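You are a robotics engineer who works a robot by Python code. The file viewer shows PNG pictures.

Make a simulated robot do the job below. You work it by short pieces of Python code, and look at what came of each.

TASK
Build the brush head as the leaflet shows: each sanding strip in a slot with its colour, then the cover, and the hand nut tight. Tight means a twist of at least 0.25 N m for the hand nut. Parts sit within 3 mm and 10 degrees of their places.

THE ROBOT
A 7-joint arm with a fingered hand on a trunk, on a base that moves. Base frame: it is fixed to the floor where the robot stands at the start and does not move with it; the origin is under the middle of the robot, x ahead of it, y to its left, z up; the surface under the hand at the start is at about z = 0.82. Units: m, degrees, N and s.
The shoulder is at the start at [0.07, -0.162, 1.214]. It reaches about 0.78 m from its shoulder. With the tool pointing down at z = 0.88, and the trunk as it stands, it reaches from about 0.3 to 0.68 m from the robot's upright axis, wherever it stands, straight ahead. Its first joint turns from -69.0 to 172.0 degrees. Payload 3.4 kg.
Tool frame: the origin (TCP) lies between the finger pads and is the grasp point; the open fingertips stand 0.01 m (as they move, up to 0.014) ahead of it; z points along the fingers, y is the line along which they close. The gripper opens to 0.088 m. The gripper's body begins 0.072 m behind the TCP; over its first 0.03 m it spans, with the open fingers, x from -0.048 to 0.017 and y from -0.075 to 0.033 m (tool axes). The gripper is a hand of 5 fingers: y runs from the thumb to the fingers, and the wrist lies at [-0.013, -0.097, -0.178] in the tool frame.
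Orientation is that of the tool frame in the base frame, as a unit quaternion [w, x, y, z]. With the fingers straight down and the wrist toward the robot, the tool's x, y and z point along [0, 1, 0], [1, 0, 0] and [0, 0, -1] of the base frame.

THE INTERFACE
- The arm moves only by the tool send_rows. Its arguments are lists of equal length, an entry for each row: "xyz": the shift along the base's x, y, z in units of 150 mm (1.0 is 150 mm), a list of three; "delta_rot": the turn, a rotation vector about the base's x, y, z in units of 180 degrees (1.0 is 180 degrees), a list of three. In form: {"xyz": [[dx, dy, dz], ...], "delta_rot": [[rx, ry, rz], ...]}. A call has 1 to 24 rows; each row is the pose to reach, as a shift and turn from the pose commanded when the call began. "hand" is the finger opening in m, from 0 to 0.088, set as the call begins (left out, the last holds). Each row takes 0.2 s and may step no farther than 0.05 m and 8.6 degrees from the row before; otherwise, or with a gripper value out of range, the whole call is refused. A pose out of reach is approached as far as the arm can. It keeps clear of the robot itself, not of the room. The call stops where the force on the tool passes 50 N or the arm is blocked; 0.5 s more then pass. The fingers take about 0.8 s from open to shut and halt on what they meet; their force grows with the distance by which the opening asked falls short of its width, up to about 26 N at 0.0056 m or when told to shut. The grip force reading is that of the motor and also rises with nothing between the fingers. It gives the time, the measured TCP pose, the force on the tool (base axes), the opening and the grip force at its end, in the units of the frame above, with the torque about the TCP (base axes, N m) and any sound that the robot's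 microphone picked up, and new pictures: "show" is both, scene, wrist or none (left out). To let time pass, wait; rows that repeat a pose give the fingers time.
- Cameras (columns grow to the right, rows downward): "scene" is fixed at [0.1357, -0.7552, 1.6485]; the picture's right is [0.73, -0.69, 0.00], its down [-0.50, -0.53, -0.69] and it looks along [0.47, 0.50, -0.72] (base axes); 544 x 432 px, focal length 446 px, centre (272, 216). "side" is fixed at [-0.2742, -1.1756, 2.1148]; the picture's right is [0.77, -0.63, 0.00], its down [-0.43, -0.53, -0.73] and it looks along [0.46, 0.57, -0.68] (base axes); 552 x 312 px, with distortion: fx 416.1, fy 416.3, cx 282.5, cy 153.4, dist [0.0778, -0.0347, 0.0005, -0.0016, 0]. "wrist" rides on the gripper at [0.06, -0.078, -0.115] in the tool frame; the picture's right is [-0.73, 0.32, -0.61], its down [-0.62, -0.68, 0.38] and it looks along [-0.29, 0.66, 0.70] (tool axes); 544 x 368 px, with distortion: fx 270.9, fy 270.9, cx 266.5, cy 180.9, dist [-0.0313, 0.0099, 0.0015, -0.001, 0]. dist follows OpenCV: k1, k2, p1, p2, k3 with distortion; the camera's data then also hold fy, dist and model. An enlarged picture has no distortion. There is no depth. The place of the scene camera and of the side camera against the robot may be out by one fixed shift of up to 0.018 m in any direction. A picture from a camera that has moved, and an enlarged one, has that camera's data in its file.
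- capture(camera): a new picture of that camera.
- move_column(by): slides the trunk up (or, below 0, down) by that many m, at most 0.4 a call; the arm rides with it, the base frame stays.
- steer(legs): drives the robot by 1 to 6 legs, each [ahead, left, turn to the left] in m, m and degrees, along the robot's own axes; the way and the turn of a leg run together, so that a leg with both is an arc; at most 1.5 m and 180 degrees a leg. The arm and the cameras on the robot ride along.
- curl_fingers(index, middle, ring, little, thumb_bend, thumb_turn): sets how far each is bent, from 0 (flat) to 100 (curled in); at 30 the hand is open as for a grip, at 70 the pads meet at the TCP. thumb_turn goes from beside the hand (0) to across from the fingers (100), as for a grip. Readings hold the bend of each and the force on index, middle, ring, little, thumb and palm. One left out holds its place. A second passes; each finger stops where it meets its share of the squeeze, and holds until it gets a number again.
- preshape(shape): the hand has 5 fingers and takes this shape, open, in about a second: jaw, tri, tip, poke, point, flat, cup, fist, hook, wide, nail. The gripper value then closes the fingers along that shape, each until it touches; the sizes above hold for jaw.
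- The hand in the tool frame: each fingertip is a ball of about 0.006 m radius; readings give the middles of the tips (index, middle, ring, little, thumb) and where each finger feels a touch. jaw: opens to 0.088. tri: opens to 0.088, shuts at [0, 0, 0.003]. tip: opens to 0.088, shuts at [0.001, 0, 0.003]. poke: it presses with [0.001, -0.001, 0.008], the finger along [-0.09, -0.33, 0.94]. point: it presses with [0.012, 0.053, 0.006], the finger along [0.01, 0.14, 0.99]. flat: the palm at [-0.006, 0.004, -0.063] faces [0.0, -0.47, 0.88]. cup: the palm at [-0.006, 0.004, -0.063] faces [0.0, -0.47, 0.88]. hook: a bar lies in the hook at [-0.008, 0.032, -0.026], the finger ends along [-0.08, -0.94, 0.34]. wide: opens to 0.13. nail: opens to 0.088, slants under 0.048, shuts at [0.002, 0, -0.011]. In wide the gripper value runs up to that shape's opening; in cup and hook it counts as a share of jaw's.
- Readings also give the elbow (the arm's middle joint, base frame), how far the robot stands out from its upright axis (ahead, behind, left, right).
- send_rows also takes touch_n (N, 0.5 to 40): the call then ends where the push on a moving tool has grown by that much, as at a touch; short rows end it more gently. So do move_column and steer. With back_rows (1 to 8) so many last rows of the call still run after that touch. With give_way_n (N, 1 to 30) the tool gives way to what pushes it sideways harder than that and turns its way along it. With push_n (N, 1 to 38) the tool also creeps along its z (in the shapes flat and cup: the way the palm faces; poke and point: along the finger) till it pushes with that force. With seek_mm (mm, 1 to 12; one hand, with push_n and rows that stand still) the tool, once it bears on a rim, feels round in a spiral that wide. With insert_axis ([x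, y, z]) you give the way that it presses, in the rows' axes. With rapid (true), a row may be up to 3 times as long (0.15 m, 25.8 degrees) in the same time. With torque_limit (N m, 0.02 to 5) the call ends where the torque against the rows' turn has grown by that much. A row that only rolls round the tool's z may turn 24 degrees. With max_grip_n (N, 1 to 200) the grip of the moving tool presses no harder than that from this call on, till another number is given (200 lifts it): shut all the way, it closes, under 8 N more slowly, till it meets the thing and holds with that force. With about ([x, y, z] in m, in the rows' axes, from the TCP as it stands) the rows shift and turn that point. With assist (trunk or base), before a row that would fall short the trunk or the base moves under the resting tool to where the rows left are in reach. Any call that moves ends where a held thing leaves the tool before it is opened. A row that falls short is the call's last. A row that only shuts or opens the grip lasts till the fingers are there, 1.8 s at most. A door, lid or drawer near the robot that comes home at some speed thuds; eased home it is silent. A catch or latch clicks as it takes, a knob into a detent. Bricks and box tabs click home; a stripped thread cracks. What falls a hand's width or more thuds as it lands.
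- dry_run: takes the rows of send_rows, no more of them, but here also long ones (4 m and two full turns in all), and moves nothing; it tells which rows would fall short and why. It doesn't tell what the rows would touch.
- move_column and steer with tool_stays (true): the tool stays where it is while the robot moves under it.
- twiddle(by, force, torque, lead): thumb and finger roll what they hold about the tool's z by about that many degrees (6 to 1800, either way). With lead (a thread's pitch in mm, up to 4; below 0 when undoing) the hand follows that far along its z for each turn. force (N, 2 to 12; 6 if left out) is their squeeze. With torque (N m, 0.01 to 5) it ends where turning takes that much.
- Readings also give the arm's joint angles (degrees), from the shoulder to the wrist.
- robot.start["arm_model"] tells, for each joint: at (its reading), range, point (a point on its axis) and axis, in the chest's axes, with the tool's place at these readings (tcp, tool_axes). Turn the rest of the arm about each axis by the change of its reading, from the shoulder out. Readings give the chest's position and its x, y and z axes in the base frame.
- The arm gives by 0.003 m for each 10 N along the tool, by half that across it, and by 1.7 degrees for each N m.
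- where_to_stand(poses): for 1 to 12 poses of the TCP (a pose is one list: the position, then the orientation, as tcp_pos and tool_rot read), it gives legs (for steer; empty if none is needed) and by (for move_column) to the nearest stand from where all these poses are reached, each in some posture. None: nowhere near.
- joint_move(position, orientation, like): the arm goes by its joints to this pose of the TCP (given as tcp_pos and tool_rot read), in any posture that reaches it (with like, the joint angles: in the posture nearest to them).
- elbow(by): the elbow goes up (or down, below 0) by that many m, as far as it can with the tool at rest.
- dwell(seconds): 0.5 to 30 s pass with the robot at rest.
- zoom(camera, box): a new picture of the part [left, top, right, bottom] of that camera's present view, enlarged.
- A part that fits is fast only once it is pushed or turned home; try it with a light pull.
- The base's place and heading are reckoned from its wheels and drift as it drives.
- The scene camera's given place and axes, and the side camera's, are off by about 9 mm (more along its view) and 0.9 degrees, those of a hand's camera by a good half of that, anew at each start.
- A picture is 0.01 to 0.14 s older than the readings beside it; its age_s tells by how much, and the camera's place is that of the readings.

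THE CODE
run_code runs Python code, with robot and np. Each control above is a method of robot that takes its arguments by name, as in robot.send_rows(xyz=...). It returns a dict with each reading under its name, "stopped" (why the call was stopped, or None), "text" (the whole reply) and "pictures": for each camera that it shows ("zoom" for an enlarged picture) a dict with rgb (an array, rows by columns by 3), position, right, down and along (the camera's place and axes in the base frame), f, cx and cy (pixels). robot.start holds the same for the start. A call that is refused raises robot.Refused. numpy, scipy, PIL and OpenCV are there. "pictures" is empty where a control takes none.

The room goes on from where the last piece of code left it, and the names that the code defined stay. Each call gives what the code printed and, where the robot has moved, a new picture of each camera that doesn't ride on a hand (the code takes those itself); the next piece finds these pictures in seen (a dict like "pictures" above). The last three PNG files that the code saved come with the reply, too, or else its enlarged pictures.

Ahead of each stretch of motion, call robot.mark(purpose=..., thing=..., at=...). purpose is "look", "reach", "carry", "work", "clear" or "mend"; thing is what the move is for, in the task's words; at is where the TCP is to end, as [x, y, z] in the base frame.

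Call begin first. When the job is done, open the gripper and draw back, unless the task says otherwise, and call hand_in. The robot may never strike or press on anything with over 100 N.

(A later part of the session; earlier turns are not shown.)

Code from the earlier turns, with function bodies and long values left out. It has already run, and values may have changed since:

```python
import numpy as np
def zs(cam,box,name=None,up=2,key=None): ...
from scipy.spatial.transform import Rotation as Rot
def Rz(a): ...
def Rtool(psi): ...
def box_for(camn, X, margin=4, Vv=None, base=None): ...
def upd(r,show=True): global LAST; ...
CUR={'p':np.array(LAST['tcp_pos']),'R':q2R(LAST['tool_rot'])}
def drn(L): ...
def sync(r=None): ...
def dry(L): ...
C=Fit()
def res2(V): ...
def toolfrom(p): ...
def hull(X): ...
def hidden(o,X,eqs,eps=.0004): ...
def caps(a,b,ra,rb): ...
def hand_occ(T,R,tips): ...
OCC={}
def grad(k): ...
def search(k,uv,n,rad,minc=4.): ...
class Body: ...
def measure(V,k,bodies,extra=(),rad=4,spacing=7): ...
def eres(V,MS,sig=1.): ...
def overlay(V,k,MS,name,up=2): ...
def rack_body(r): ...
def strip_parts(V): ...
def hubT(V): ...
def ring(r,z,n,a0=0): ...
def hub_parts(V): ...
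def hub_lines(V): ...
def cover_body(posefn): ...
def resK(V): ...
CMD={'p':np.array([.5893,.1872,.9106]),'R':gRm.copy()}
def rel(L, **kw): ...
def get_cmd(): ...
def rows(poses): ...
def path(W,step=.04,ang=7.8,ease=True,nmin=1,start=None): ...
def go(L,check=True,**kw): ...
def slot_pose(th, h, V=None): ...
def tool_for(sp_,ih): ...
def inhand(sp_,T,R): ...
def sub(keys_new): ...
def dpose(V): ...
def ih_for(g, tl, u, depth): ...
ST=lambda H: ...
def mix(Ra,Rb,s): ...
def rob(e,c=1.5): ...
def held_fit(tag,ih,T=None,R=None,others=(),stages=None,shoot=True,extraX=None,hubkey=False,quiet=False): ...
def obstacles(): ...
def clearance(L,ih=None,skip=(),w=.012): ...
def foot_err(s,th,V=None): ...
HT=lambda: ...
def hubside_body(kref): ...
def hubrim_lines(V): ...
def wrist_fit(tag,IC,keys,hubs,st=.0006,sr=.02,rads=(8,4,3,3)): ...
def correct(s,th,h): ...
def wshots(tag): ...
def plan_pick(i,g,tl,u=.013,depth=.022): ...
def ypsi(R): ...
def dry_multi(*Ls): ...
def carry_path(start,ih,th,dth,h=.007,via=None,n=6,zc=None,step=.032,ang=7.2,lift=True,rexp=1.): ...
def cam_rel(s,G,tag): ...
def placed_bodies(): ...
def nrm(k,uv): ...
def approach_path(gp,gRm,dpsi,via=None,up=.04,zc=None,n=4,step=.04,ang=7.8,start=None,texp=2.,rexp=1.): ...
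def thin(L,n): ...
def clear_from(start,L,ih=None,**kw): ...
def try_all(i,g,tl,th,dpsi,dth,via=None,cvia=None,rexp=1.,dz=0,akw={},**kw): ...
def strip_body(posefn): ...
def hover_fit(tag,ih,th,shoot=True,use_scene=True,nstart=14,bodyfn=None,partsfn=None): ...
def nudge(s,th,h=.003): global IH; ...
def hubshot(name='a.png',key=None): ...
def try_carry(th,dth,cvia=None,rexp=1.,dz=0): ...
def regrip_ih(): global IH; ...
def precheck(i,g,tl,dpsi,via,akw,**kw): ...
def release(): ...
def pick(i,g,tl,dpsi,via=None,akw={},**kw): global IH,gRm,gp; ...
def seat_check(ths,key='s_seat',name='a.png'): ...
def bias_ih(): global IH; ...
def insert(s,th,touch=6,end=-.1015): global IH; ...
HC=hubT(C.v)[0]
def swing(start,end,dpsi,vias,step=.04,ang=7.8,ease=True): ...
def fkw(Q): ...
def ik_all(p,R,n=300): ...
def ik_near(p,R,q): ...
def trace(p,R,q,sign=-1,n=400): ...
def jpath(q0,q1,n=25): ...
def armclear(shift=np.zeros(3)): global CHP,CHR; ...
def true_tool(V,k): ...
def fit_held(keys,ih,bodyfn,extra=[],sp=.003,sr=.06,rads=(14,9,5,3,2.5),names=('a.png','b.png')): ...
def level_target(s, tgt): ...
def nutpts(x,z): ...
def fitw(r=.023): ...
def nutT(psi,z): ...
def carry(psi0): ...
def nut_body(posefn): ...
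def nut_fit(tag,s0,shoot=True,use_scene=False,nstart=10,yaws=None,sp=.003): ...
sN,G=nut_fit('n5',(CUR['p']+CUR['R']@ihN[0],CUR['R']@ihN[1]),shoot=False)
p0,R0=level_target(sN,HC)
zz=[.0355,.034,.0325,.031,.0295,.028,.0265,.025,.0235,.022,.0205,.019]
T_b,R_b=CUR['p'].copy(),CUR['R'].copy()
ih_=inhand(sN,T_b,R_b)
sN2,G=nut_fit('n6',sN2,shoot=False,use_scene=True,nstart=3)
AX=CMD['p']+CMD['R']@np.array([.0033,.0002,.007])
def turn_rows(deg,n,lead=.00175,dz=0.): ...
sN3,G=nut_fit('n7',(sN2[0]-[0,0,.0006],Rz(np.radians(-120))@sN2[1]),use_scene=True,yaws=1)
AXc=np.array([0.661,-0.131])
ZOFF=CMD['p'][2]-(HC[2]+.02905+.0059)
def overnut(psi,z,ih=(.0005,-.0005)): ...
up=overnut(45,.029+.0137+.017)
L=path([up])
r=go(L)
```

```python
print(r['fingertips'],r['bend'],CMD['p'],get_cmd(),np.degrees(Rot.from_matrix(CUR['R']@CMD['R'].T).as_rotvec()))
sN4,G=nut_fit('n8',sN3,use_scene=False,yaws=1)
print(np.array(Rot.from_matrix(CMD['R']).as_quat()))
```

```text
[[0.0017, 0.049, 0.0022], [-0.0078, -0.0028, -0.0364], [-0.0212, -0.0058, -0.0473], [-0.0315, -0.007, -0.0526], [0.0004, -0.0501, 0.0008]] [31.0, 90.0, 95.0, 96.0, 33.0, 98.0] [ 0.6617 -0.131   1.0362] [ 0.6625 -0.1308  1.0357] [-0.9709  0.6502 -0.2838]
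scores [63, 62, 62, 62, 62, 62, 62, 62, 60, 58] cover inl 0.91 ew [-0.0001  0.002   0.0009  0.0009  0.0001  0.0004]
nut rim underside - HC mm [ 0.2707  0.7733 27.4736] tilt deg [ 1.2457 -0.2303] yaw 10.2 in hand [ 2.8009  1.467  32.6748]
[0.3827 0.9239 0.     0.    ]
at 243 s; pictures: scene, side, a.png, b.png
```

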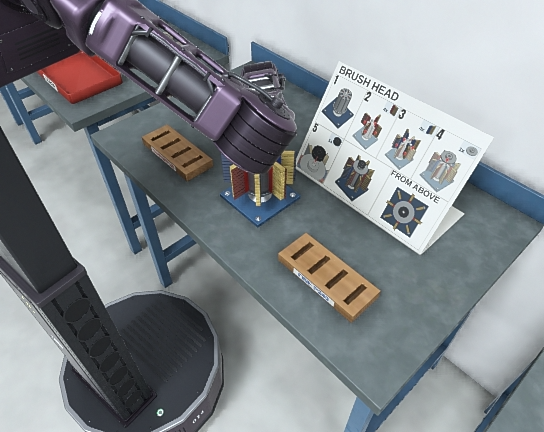

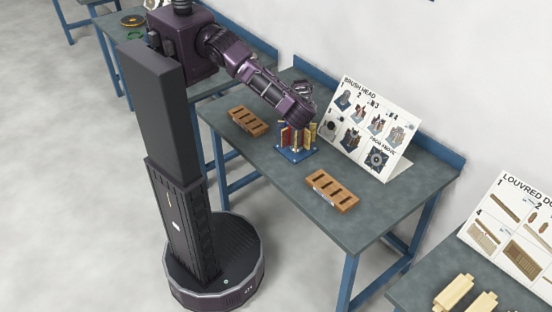

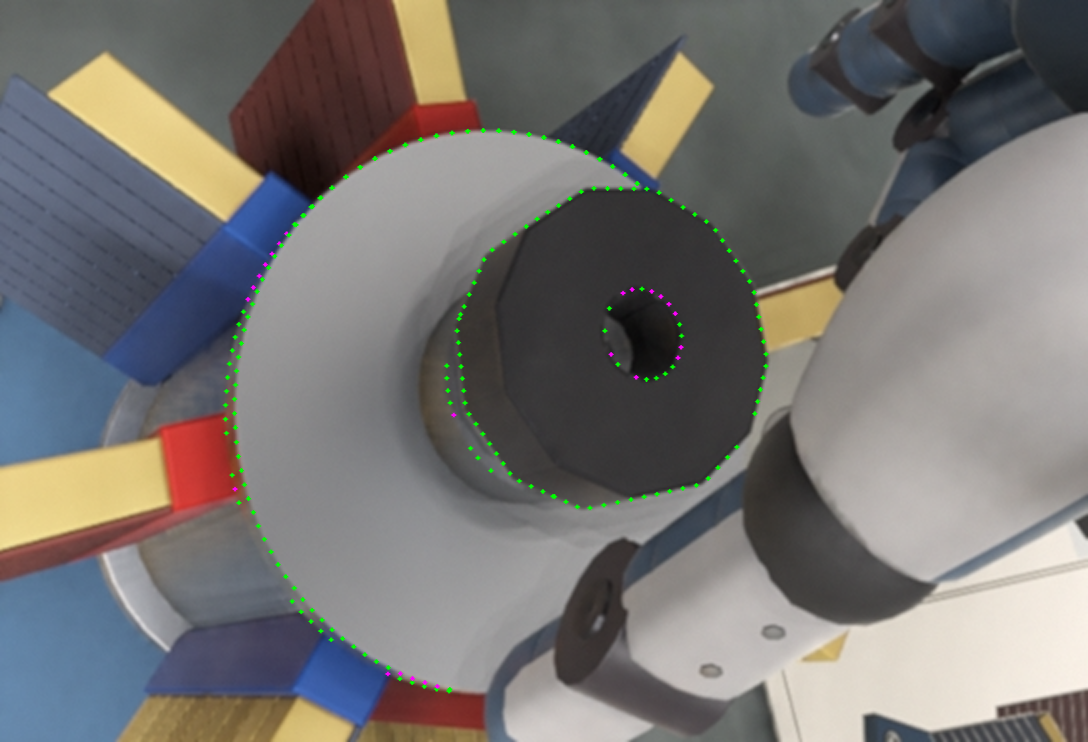

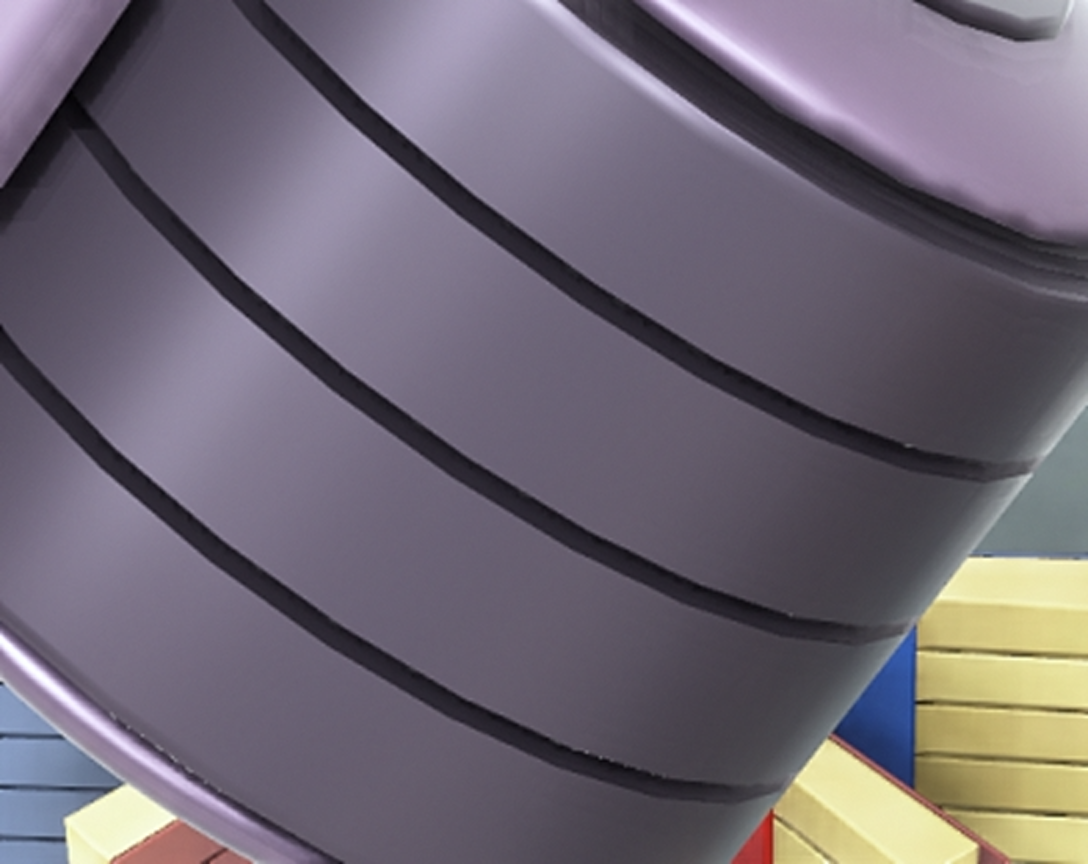

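```python
def nut_h(tag,z0,shoot=True,use_scene=False,free_nd=False,pic=True):
    T,R=CUR['p'],CUR['R'];kw,ks,ek=f'w{tag}_h',f's_{tag}','ew'+tag
    if shoot:
        X=np.r_[HC+ring(.05,0,8),HC+ring(.035,.06,8)]
        zs('wrist',box_for('wrist',X,12,C.v),key=kw);zs('scene',box_for('scene',X,4,C.v),key=ks)
        OCC[kw]=OCC[ks]=hand_occ(T,R,LAST['fingertips'])
    B=nut_body(lambda V:(HC+[V['cc'][0],V['cc'][1],V['nz'][0]],Rz(V['nz'][1])));CV=cover_body(lambda V:(HC+[V['cc'][0],V['cc'][1],0],np.eye(3)));Bo=Body(B.parts,[]);HS=hubside_body(kw);pb=placed_bodies()
    pr={'nz':([z0,0],[.005,1]),'cc':([0,0],[.0002,.0002]),ek:(np.zeros(6),[.002]*3+[.003]*3)}
    if free_nd: pr['nd']=(C.v['nd'],[.0005,.0005,.0005])
    G=sub(pr);kk=[kw,ks] if use_scene else [kw]
    for rad in(14,8,4,3):
        MH=measure(G.v,kw,[CV,HS,Bo]+pb,rad=rad,spacing=7);G.solve(lambda V:rob(eres(V,MH),max(1,rad/3))/2,keys=[ek],loss='linear',nfev=8)
    res=[]
    for dz in(-.003,0,.003):
      for y in(0,10,20):
        G.v['nz']=np.array([z0+dz,np.radians(y)])
        for rad in(12,6,3):
            MS=[m for k in kk for m in measure(G.v,k,[B],rad=rad,spacing=8)]
            G.solve(lambda V:rob(eres(V,MS),max(1,rad/3))/2,keys=['nz'],loss='linear',nfev=4)
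        e=eres(G.v,MS);w=np.concatenate([m['w'] for m in MS]);res.append(((w*w*np.exp(-(e/w)**2/2)).sum(),G.v['nz'].copy()))
    res.sort(key=lambda x:-x[0]);G.v['nz']=res[0][1]
    for rad in(3,2.5):
        MS=[m for k in kk for m in measure(G.v,k,[B,CV]+([HS] if k==kw else [])+pb,rad=rad,spacing=6)]
        G.solve(lambda V:rob(eres(V,MS),1)/2,keys=list(G.pr),loss='linear',nfev=8)
    if pic:
        for k,n in zip((kw,ks),('a.png','b.png')): overlay(G.v,k,MS,n)
    Tt,Rt=true_tool(G.v,kw);o=HC+[G.v['cc'][0],G.v['cc'][1],G.v['nz'][0]]
    print(tag,'score',round(res[0][0]),'rim height mm',round(G.v['nz'][0]*1000,2),'yaw',round(np.degrees(G.v['nz'][1])%30,1),'inl',round(np.mean(np.abs(eres(G.v,MS))<1),2),'in hand',Rt.T@(o-Tt)*1000,'nd',G.v['nd']*1000)
    return G
G=nut_h('n8',.028,shoot=False,free_nd=True);nd_=G.v['nd'].copy()
C.v['nd']=nd_
for t,z in(('n6',.031),('n7',.029)): nut_h(t,z,shoot=False,use_scene=True,pic=False)
```

```text
n8 score 30 rim height mm 28.67 yaw 10.2 inl 0.87 in hand [ 2.6084  1.1067 32.1502] nd [22.9046 13.5795  6.4064]
n6 score 55 rim height mm 31.09 yaw 11.8 inl 0.91 in hand [3.5042 0.6498 6.592 ] nd [22.9046 13.5795  6.4064]
n7 score 45 rim height mm 28.92 yaw 7.1 inl 0.82 in hand [4.3129 0.3541 6.3431] nd [22.9046 13.5795  6.4064]
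at 243 s; pictures: a.png, b.png
```

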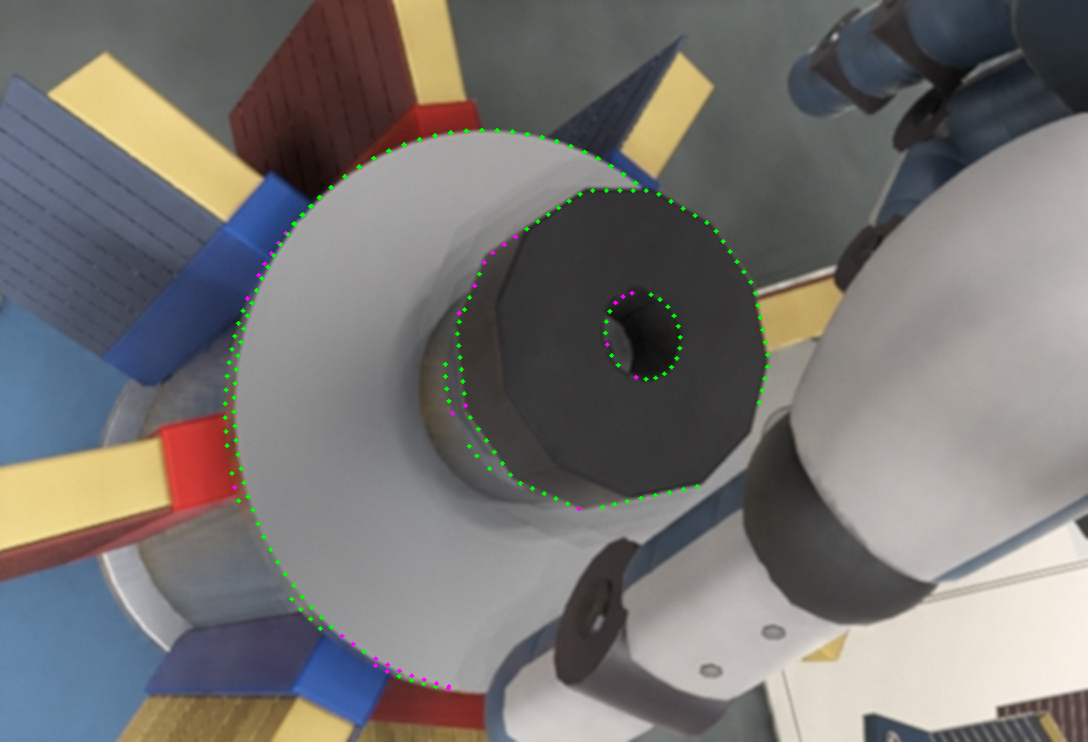

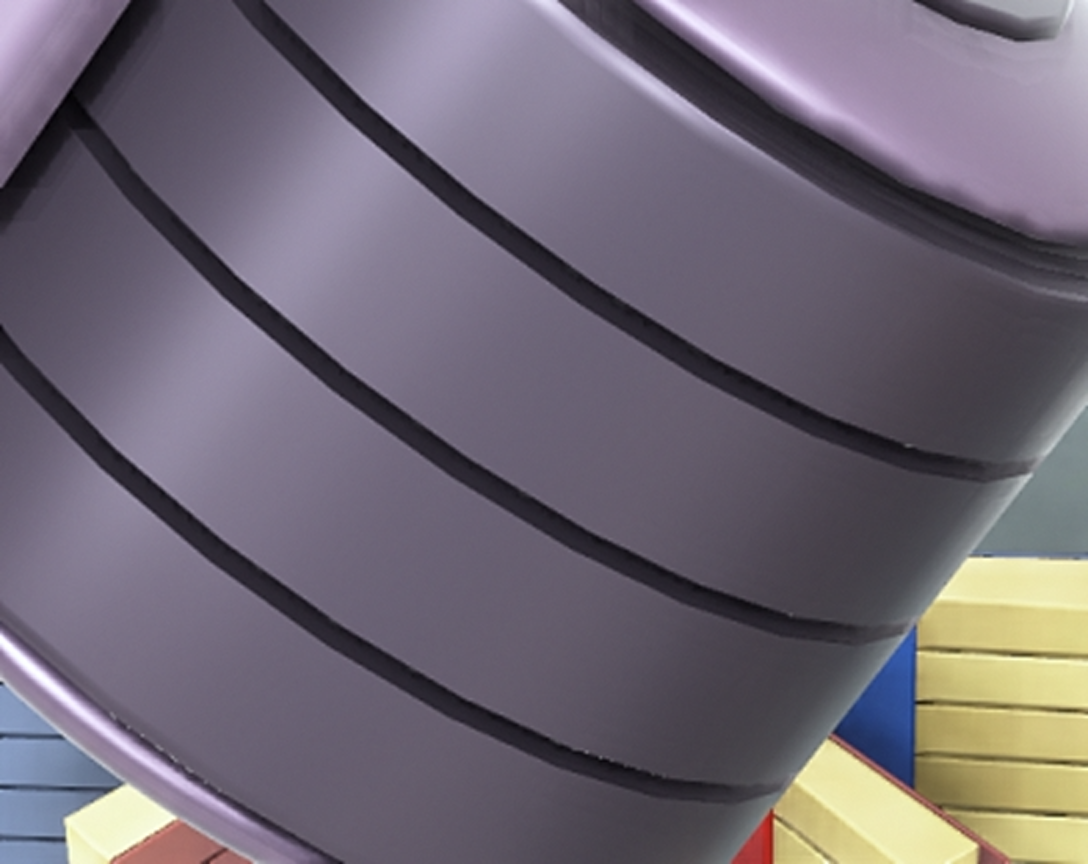

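```python
CMD['R']=CUR['R'].copy();CMD['p']=get_cmd()
G=nut_h('n8',.028,shoot=False,pic=False)
Tt,Rt=true_tool(G.v,'wn8_h');Rd=Rtool(45);Td=HC+[0,0,.0383]-Rd@np.array([.0012,.0003,0])
tgt=(CMD['p']+Td-Tt,Rd);print(Tt,Td,CMD['p'],tgt[0],np.degrees(Rot.from_matrix(Rt@CUR['R'].T).as_rotvec()))
L=[(CMD['p']+(tgt[0]-CMD['p'])*[f2,f2,f],Rd) for f,f2 in((.3,.7),(.75,1),(1,1))]
r=go(L,hand=0.058)
print(r['fingertips'],r.get('touch'))
robot.mark(purpose='work',thing='hand nut',at=[float(a) for a in tgt[0]-[0,0,.008]])
r=upd(robot.twiddle(by=360,force=6,torque=0.3,lead=1.75));sync();CMD['R']=CUR['R'].copy();CMD['p']=get_cmd()
print(r['text'])
G=nut_h('n9',.027)
```

```text
n8 score 33 rim height mm 28.67 yaw 10.4 inl 0.85 in hand [ 2.6099  1.1074 32.1577] nd [22.9046 13.5795  6.4064]
[ 0.6646 -0.1314  1.0373] [ 0.6637 -0.1303  1.0147] [ 0.6623 -0.1312  1.0356] [ 0.6614 -0.1301  1.0131] [ 0.1765  0.0634 -0.033 ]
t 244.0 stop None tcp [0.6632, -0.1295, 1.0131] q [-0.003, 0.38, 0.925, 0.001] F [-0.2, 0.4, 0.1] T [-0.02, 0.01, -0.04] w 0.0578 g 0.1 ff [0.1, 0.0, 0.0, 0.0, 0.0, 0.0] J [14.7, 61.3, -49.4, 111.2, 45.5, -37.3, 9.2]
[[-0.0002, 0.0341, 0.0032], [-0.0077, -0.0031, -0.0399], [-0.0212, -0.0058, -0.0473], [-0.0315, -0.007, -0.0526], [0.0, -0.0355, 0.0028]] None
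t 271.1 stop None tcp [0.6635, -0.1288, 1.012] q [-0.003, 0.38, 0.925, 0.001] F [-0.1, 0.3, 1.0] T [0.0, 0.0, -0.03] w 0.0586 g 0.1 ff [0.1, 0.0, 0.0, 0.0, 0.1, 0.1] J [14.7, 61.0, -49.4, 110.8, 45.4, -37.2, 9.0]
time_s: 271.1
tcp_pos: [0.6635, -0.1288, 1.012]
tool_rot: [-0.003, 0.38, 0.925, 0.001]
contact_force: [-0.1, 0.3, 1.0]
mean force: [0.3, 0.3, -0.05]
wrist_torque: [0.0, 0.0, -0.03]
gripper_width: 0.0586
grip_force: 0.1
shape: tip
bend: [50.0, 95.0, 97.0, 99.0, 37.0, 100.0]
finger forces: [0.1, 0.0, 0.0, 0.0, 0.1, 0.1]
fingertips: [[0.0069, 0.0285, 0.0037], [-0.007, -0.0028, -0.0432], [-0.021, -0.0054, -0.0489], [-0.0301, -0.0055, -0.055], [-0.0074, -0.0313, 0.0031]]
joint angles: [14.7, 61.0, -49.4, 110.8, 45.4, -37.2, 9.0]
elbow: [0.432, -0.3818, 1.2828]
trunk travel left (down, up): [-0.926, 0.014]
robot x, y, heading: [0.2424, 0.0135, 7.8]
stands out: [0.441, 0.261, 0.261, 0.499]
chest position: [0.2456, 0.0134, 1.4382]
chest axes: [[0.9902, 0.14, -0.0001], [-0.14, 0.9902, 0.002], [0.0004, -0.002, 1.0]]
fingers rolled: 359.0
strokes: 12
n9 score 29 rim height mm 26.26 yaw 11.8 inl 0.81 in hand [ 0.3502 -2.2759  9.6299] nd [22.9046 13.5795  6.4064]
at 271 s; pictures: scene, side, a.png, b.png
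```

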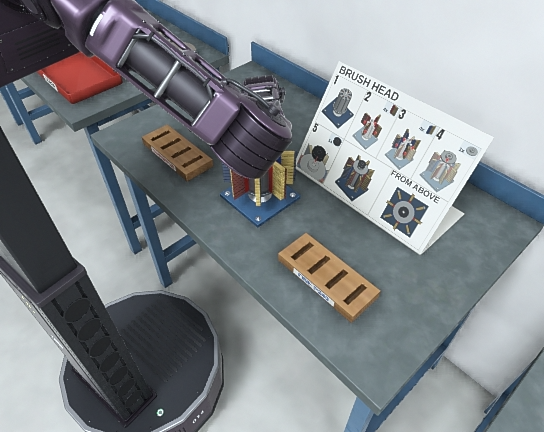

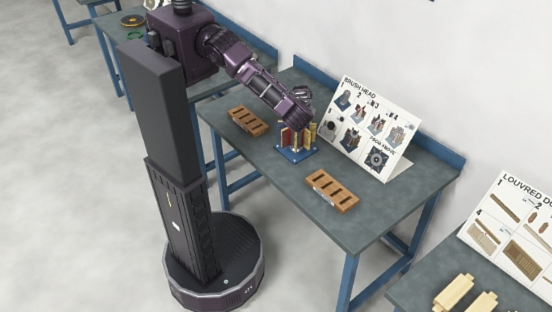

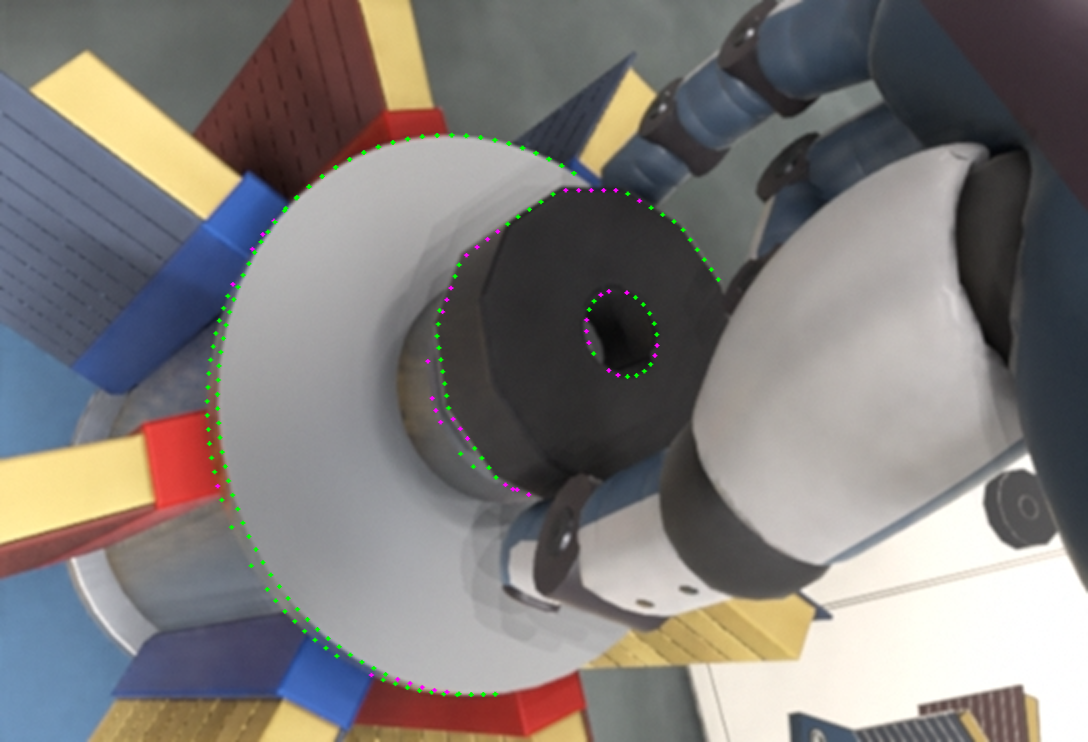

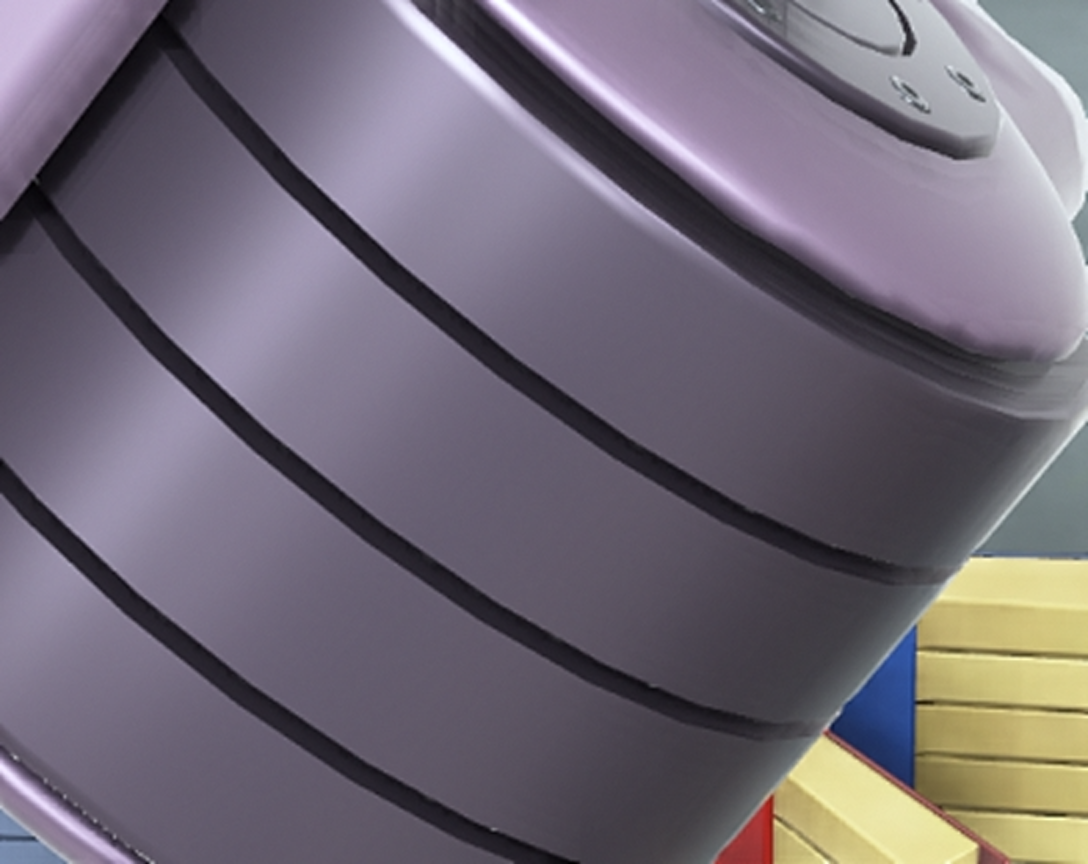

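```python
r=upd(robot.twiddle(by=1080,force=6,torque=0.35,lead=2.4));sync();CMD['R']=CUR['R'].copy();CMD['p']=get_cmd()
print(r['text'])
G=nut_h('n10',.0215)
```

```text
t 333.1 stop None tcp [0.6631, -0.1288, 1.0063] q [-0.003, 0.38, 0.925, 0.001] F [0.4, -1.0, 0.6] T [0.02, 0.03, 0.0] w 0.052 g 0.1 ff [0.0, 0.1, 0.1, 0.0, 0.0, 0.0] J [14.5, 60.5, -49.7, 109.8, 45.2, -36.5, 8.6]
time_s: 333.1
tcp_pos: [0.6631, -0.1288, 1.0063]
tool_rot: [-0.003, 0.38, 0.925, 0.001]
contact_force: [0.4, -1.0, 0.6]
mean force: [-0.24, -0.14, 0.2]
wrist_torque: [0.02, 0.03, 0.0]
gripper_width: 0.052
grip_force: 0.1
shape: tip
bend: [47.0, 93.0, 94.0, 96.0, 46.0, 99.0]
finger forces: [0.0, 0.1, 0.1, 0.0, 0.0, 0.0]
fingertips: [[0.0001, 0.031, 0.0035], [-0.0065, -0.0025, -0.0395], [-0.0216, -0.0048, -0.0461], [-0.0308, -0.0063, -0.0505], [0.0008, -0.0333, 0.0031]]
joint angles: [14.5, 60.5, -49.7, 109.8, 45.2, -36.5, 8.6]
elbow: [0.4357, -0.3799, 1.2763]
trunk travel left (down, up): [-0.926, 0.014]
robot x, y, heading: [0.2424, 0.0135, 7.8]
stands out: [0.441, 0.261, 0.261, 0.498]
chest position: [0.2457, 0.0131, 1.4382]
chest axes: [[0.9902, 0.14, -0.0002], [-0.14, 0.9901, 0.0022], [0.0005, -0.0022, 1.0]]
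fingers rolled: 895.0
strokes: 30
n10 score 26 rim height mm 21.64 yaw 28.0 inl 0.86 in hand [ 0.5609 -1.9168  8.5805] nd [22.9046 13.5795  6.4064]
at 333 s; pictures: scene, side, a.png, b.png
```

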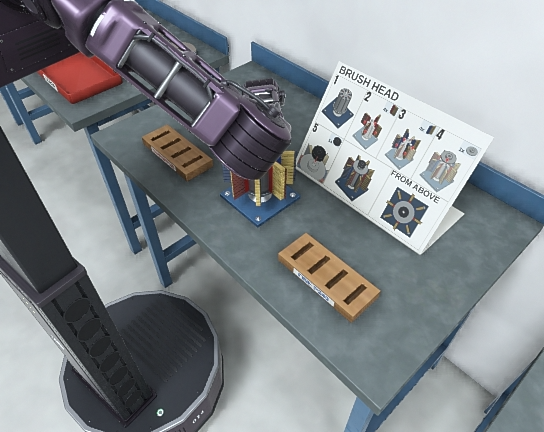

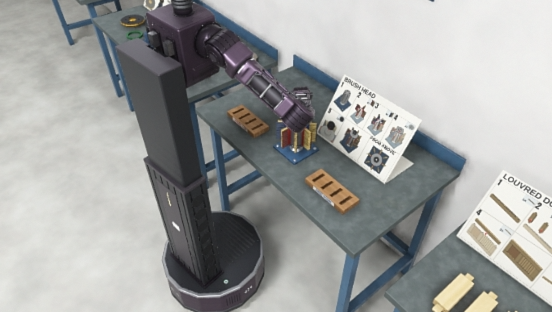

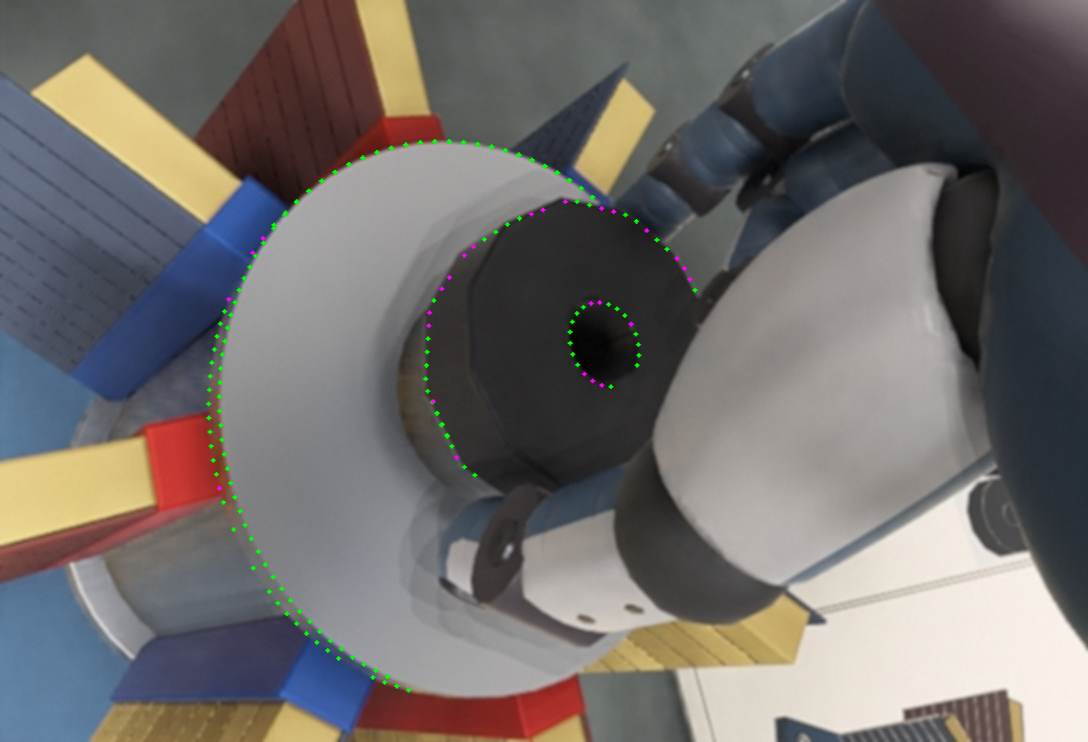

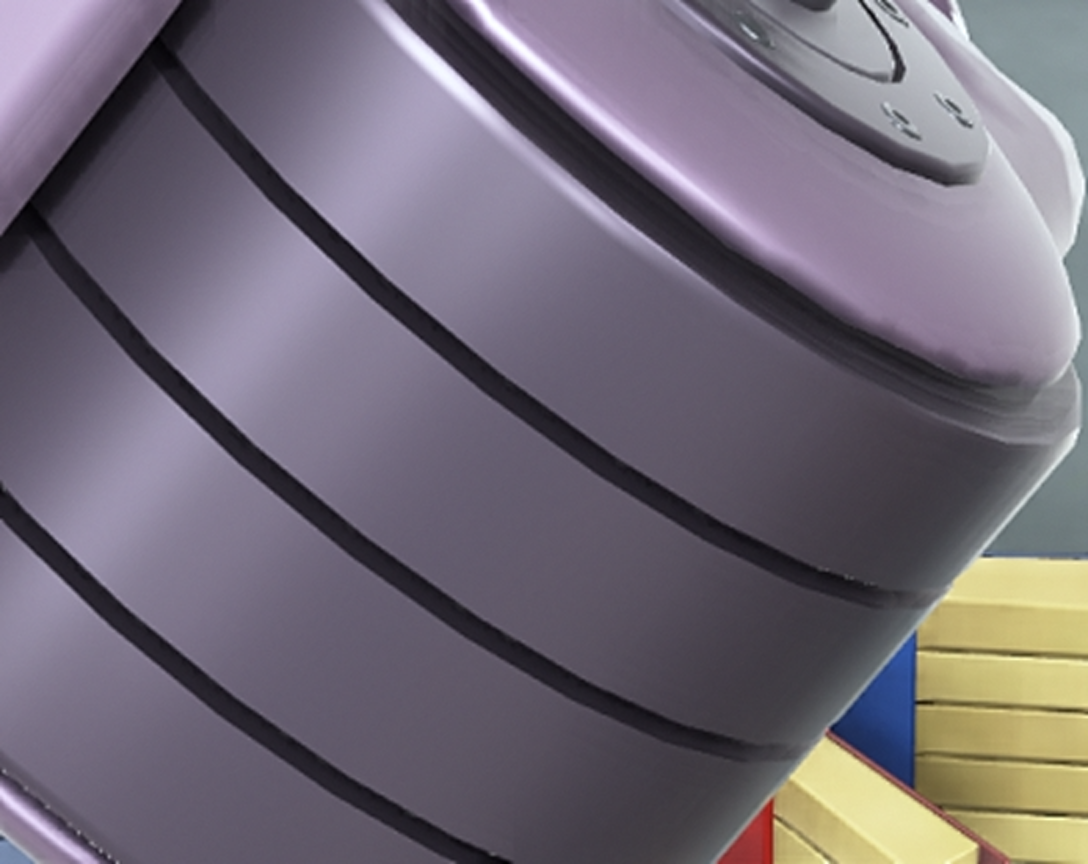

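```python
r=upd(robot.twiddle(by=720,force=6,torque=0.35,lead=1.75));sync();CMD['R']=CUR['R'].copy();CMD['p']=get_cmd()
print(r['text'])
G=nut_h('n11',.0205)
```

```text
t 388.8 stop None tcp [0.6629, -0.1294, 1.0034] q [-0.003, 0.38, 0.925, 0.001] F [0.5, -0.3, -0.7] T [-0.02, -0.02, 0.01] w 0.0593 g 0.0 ff [0.0, 0.0, 0.0, 0.0, 0.1, 0.1] J [14.3, 60.2, -49.9, 109.2, 45.1, -36.1, 8.3]
time_s: 388.8
tcp_pos: [0.6629, -0.1294, 1.0034]
tool_rot: [-0.003, 0.38, 0.925, 0.001]
contact_force: [0.5, -0.3, -0.7]
mean force: [0.29, -0.11, -0.06]
wrist_torque: [-0.02, -0.02, 0.01]
gripper_width: 0.0593
grip_force: 0.0
shape: tip
bend: [49.0, 95.0, 97.0, 98.0, 37.0, 100.0]
finger forces: [0.0, 0.0, 0.0, 0.0, 0.1, 0.1]
fingertips: [[0.0072, 0.0281, 0.0039], [-0.0073, -0.0028, -0.042], [-0.0211, -0.0065, -0.0488], [-0.0294, -0.006, -0.0545], [-0.0078, -0.0323, 0.0026]]
joint angles: [14.3, 60.2, -49.9, 109.2, 45.1, -36.1, 8.3]
elbow: [0.4306, -0.3788, 1.2778]
trunk travel left (down, up): [-0.926, 0.014]
robot x, y, heading: [0.2424, 0.0135, 7.8]
stands out: [0.441, 0.261, 0.261, 0.496]
chest position: [0.2456, 0.0134, 1.4382]
chest axes: [[0.9902, 0.1399, -0.0002], [-0.1399, 0.9902, 0.002], [0.0004, -0.002, 1.0]]
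fingers rolled: 720.0
strokes: 27
n11 score 29 rim height mm 21.7 yaw 27.9 inl 0.83 in hand [ 0.3287 -1.8965  5.2487] nd [22.9046 13.5795  6.4064]
at 389 s; pictures: scene, side, a.png, b.png
```

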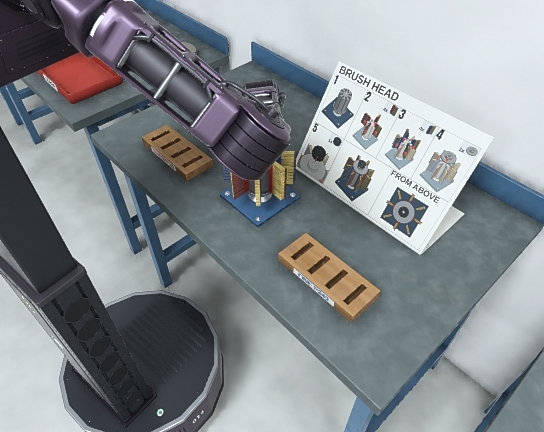

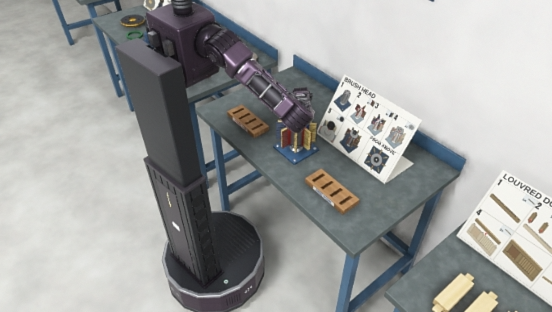

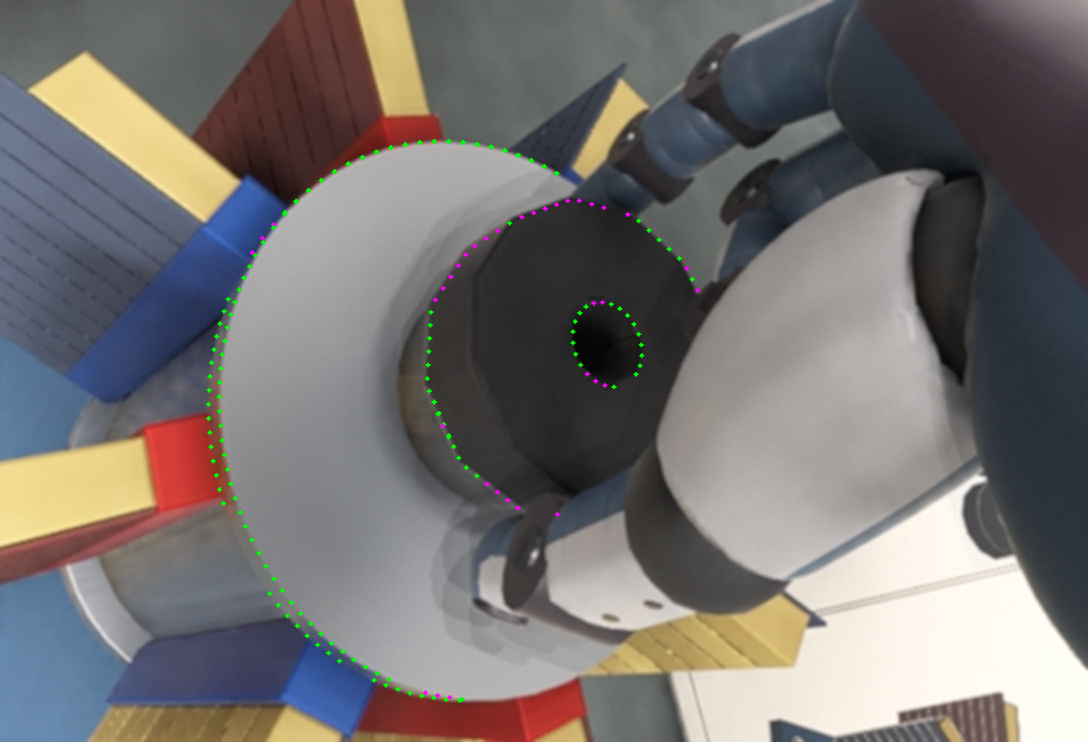

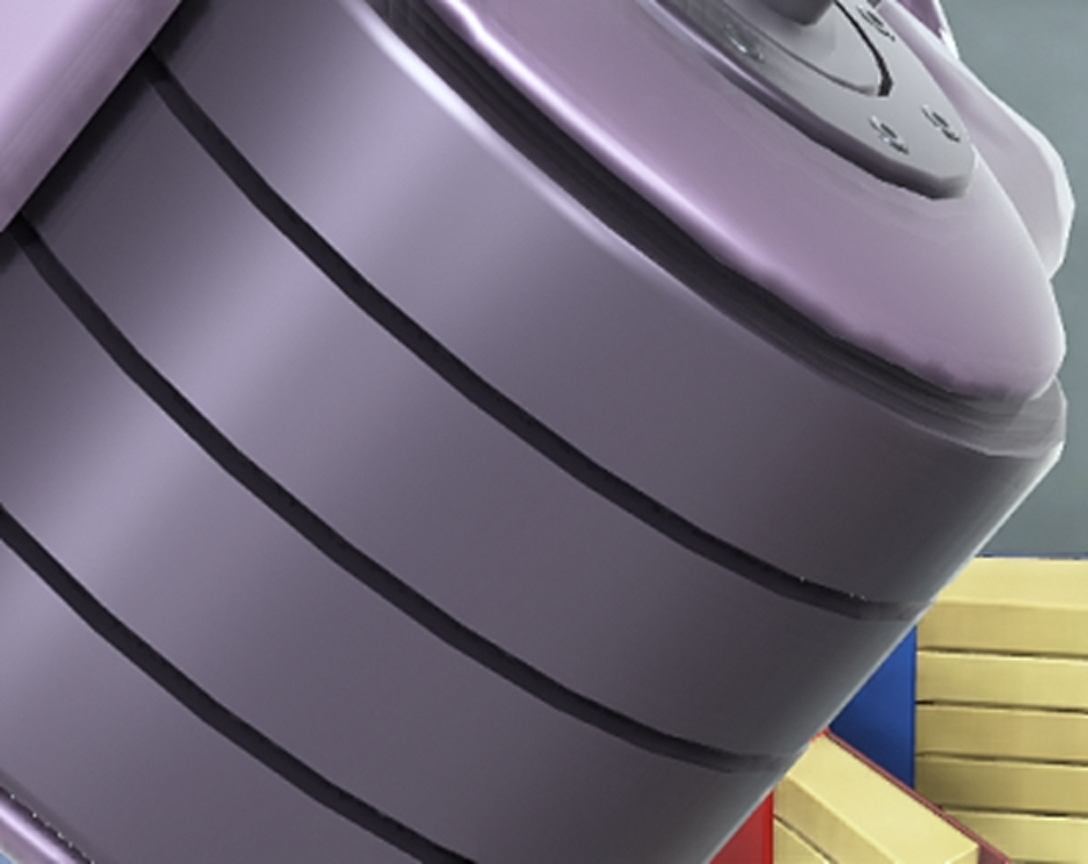

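```python
pg=CMD['p']+[0,0,.0045]
robot.mark(purpose='work',thing='hand nut',at=[float(a) for a in pg])
r=go([(pg,CMD['R'])],hand=0.054)
r=go([(pg,CMD['R'])],hand=0.0,max_grip_n=22,check=False)
print(r['fingertips'],r.get('touch'))
t=[x for x in r['touch'] if x is not None];cen=np.mean(t,0);print(cen,len(t))
AX=CMD['p']+CMD['R']@np.array([cen[0],cen[1],0]);print(AX)
T0=r['wrist_torque']
G=nut_h('n12',.0217)
```

```text
t 389.5 stop None tcp [0.6629, -0.1294, 1.0072] q [-0.003, 0.38, 0.925, 0.001] F [1.4, -0.2, 0.0] T [-0.01, 0.01, 0.02] w 0.0526 g 0.0 ff [0.1, 0.0, 0.0, 0.0, 0.0, 0.0] J [14.4, 60.6, -49.6, 110.0, 45.1, -36.5, 8.7]
t 390.9 stop None tcp [0.6628, -0.13, 1.0078] q [-0.003, 0.38, 0.925, 0.0] F [1.7, -1.7, -0.4] T [-0.03, 0.02, -0.11] w 0.0357 g 12.5 ff [15.3, 0.0, 0.0, 0.1, 14.8, 0.1] J [14.5, 60.7, -49.6, 110.0, 45.2, -36.6, 8.7]
[[-0.0005, 0.0241, 0.0031], [-0.0071, -0.0029, -0.0453], [-0.021, -0.0059, -0.0495], [-0.03, -0.0073, -0.0551], [-0.0012, -0.0265, 0.0018]] [[0.0011, 0.022, 0.0028], None, None, None, [0.0006, -0.0223, 0.0017]]
[ 0.0009 -0.0002  0.0022] 2
[ 0.6608 -0.129   1.006 ]
n12 score 26 rim height mm 21.64 yaw 27.9 inl 0.86 in hand [ 1.0376 -1.3008  9.4455] nd [22.9046 13.5795  6.4064]
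at 391 s; pictures: scene, side, a.png, b.png
```

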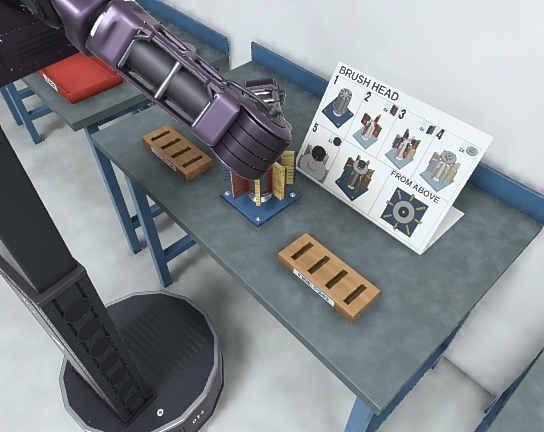

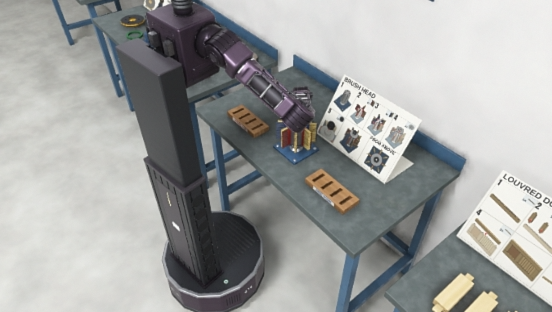

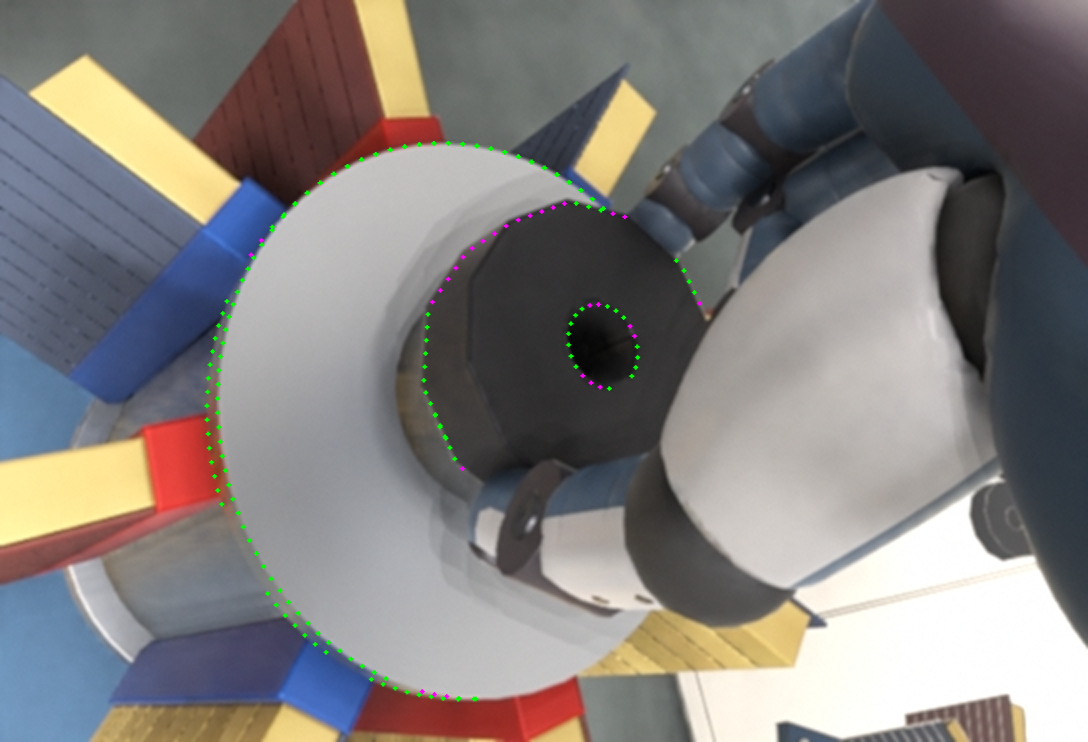

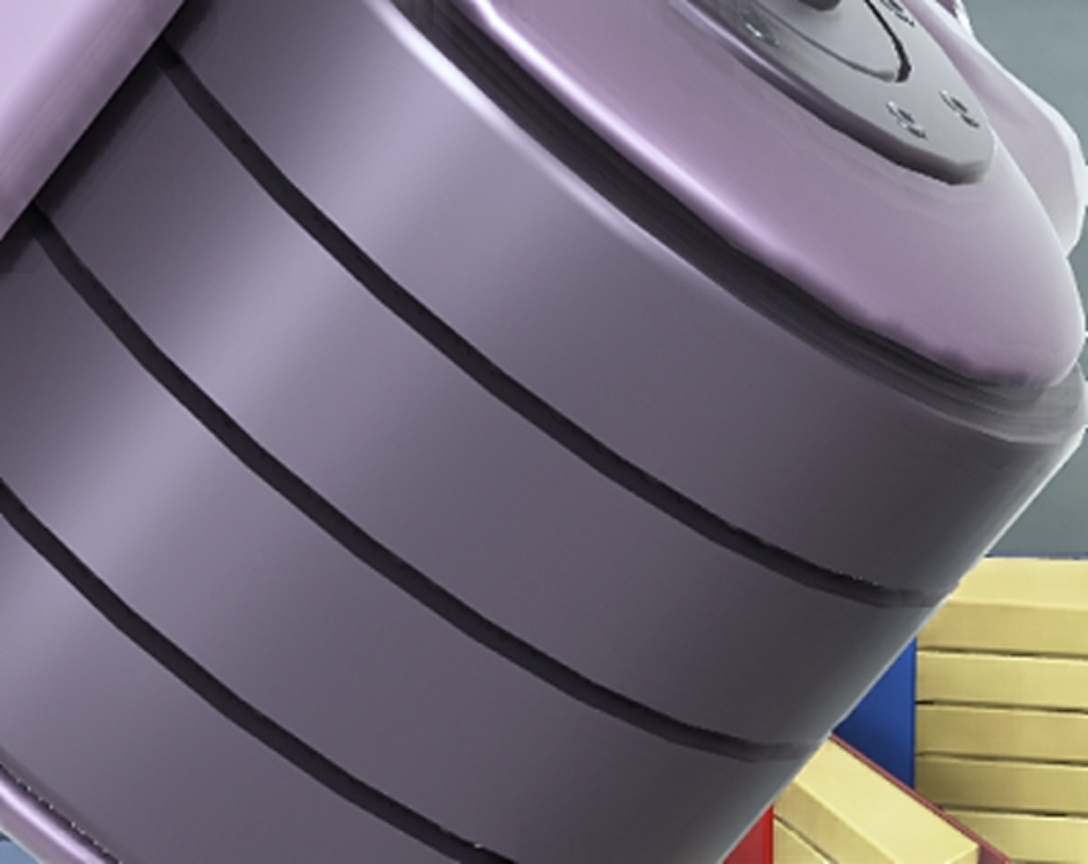

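```python
L=turn_rows(42,24);print(dry(L))
R_b=CUR['R'].copy()
r=go(L,torque_limit=.45)
print(r['text'][:1100]);print('turned',np.degrees(Rot.from_matrix(CUR['R']@R_b.T).as_rotvec()))
G=nut_h('n13',.0217)
```

```text
OK
t 396.2 stop stopped in row 16: the torque grew by the amount asked; the commanded pose is now the measured one tcp [0.6644, -0.1409, 1.007] q [0.004, 0.566, 0.824, -0.003] F [3.4, -10.1, -0.3] T [-0.03, -0.05, 0.16] w 0.0337 g 21.8 ff [18.7, 0.1, 0.0, 0.0, 21.2, 0.0] J [2.7, 54.1, -37.3, 116.0, 19.1, -51.0, 39.7]

cmd [ 0.6627 -0.1349  1.0075]
time_s: 396.2
tcp_pos: [0.6644, -0.1409, 1.007]
tool_rot: [0.004, 0.566, 0.824, -0.003]
contact_force: [3.4, -10.1, -0.3]
wrist_torque: [-0.03, -0.05, 0.16]
gripper_width: 0.0337
grip_force: 21.8
shape: tip
bend: [54.0, 100.0, 100.0, 100.0, 55.0, 97.0]
finger forces: [18.7, 0.1, 0.0, 0.0, 21.2, 0.0]
fingertips: [[0.0059, 0.0229, 0.0038], [-0.0074, -0.0018, -0.0485], [-0.0208, -0.0041, -0.0544], [-0.0305, -0.0053, -0.059], [0.005, -0.0245, 0.0022]]
touch: [[0.0068, 0.0203, 0.0035], -, -, -, [0.0061, -0.0223, 0.0015]]
joint angles: [2.7, 54.1, -37.3, 116.0, 19.1, -51.0, 39.7]
elbow: [0.4029, -0.3661, 1.2482]
joints allow a turn about the tool's z of: [40.0, -230.0]
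trunk travel left (down, up): [-0.927, 0.013]
robot x, y, heading: [0.2424, 0.0136, 7.8]
stands out: [0.436, 0.261, 0.261, 0.485]
chest position: [0.2478, 0.0109, 1.4394]
chest axes: [[0.9902, 0.1399, -0.0008], [-0.1399, 0.9902, 0.005], [0.0015, -0.0048, 1.0]]
stopped in row 16: the torque grew by the amount asked; the commanded pose is now the measured one
turned [ -0.6921  -0.5812 -24.3018]
n13 score 35 rim height mm 21.39 yaw 14.7 inl 0.87 in hand [11.2858 -0.022   9.9104] nd [22.9046 13.5795  6.4064]
at 396 s; pictures: scene, side, a.png, b.png
```

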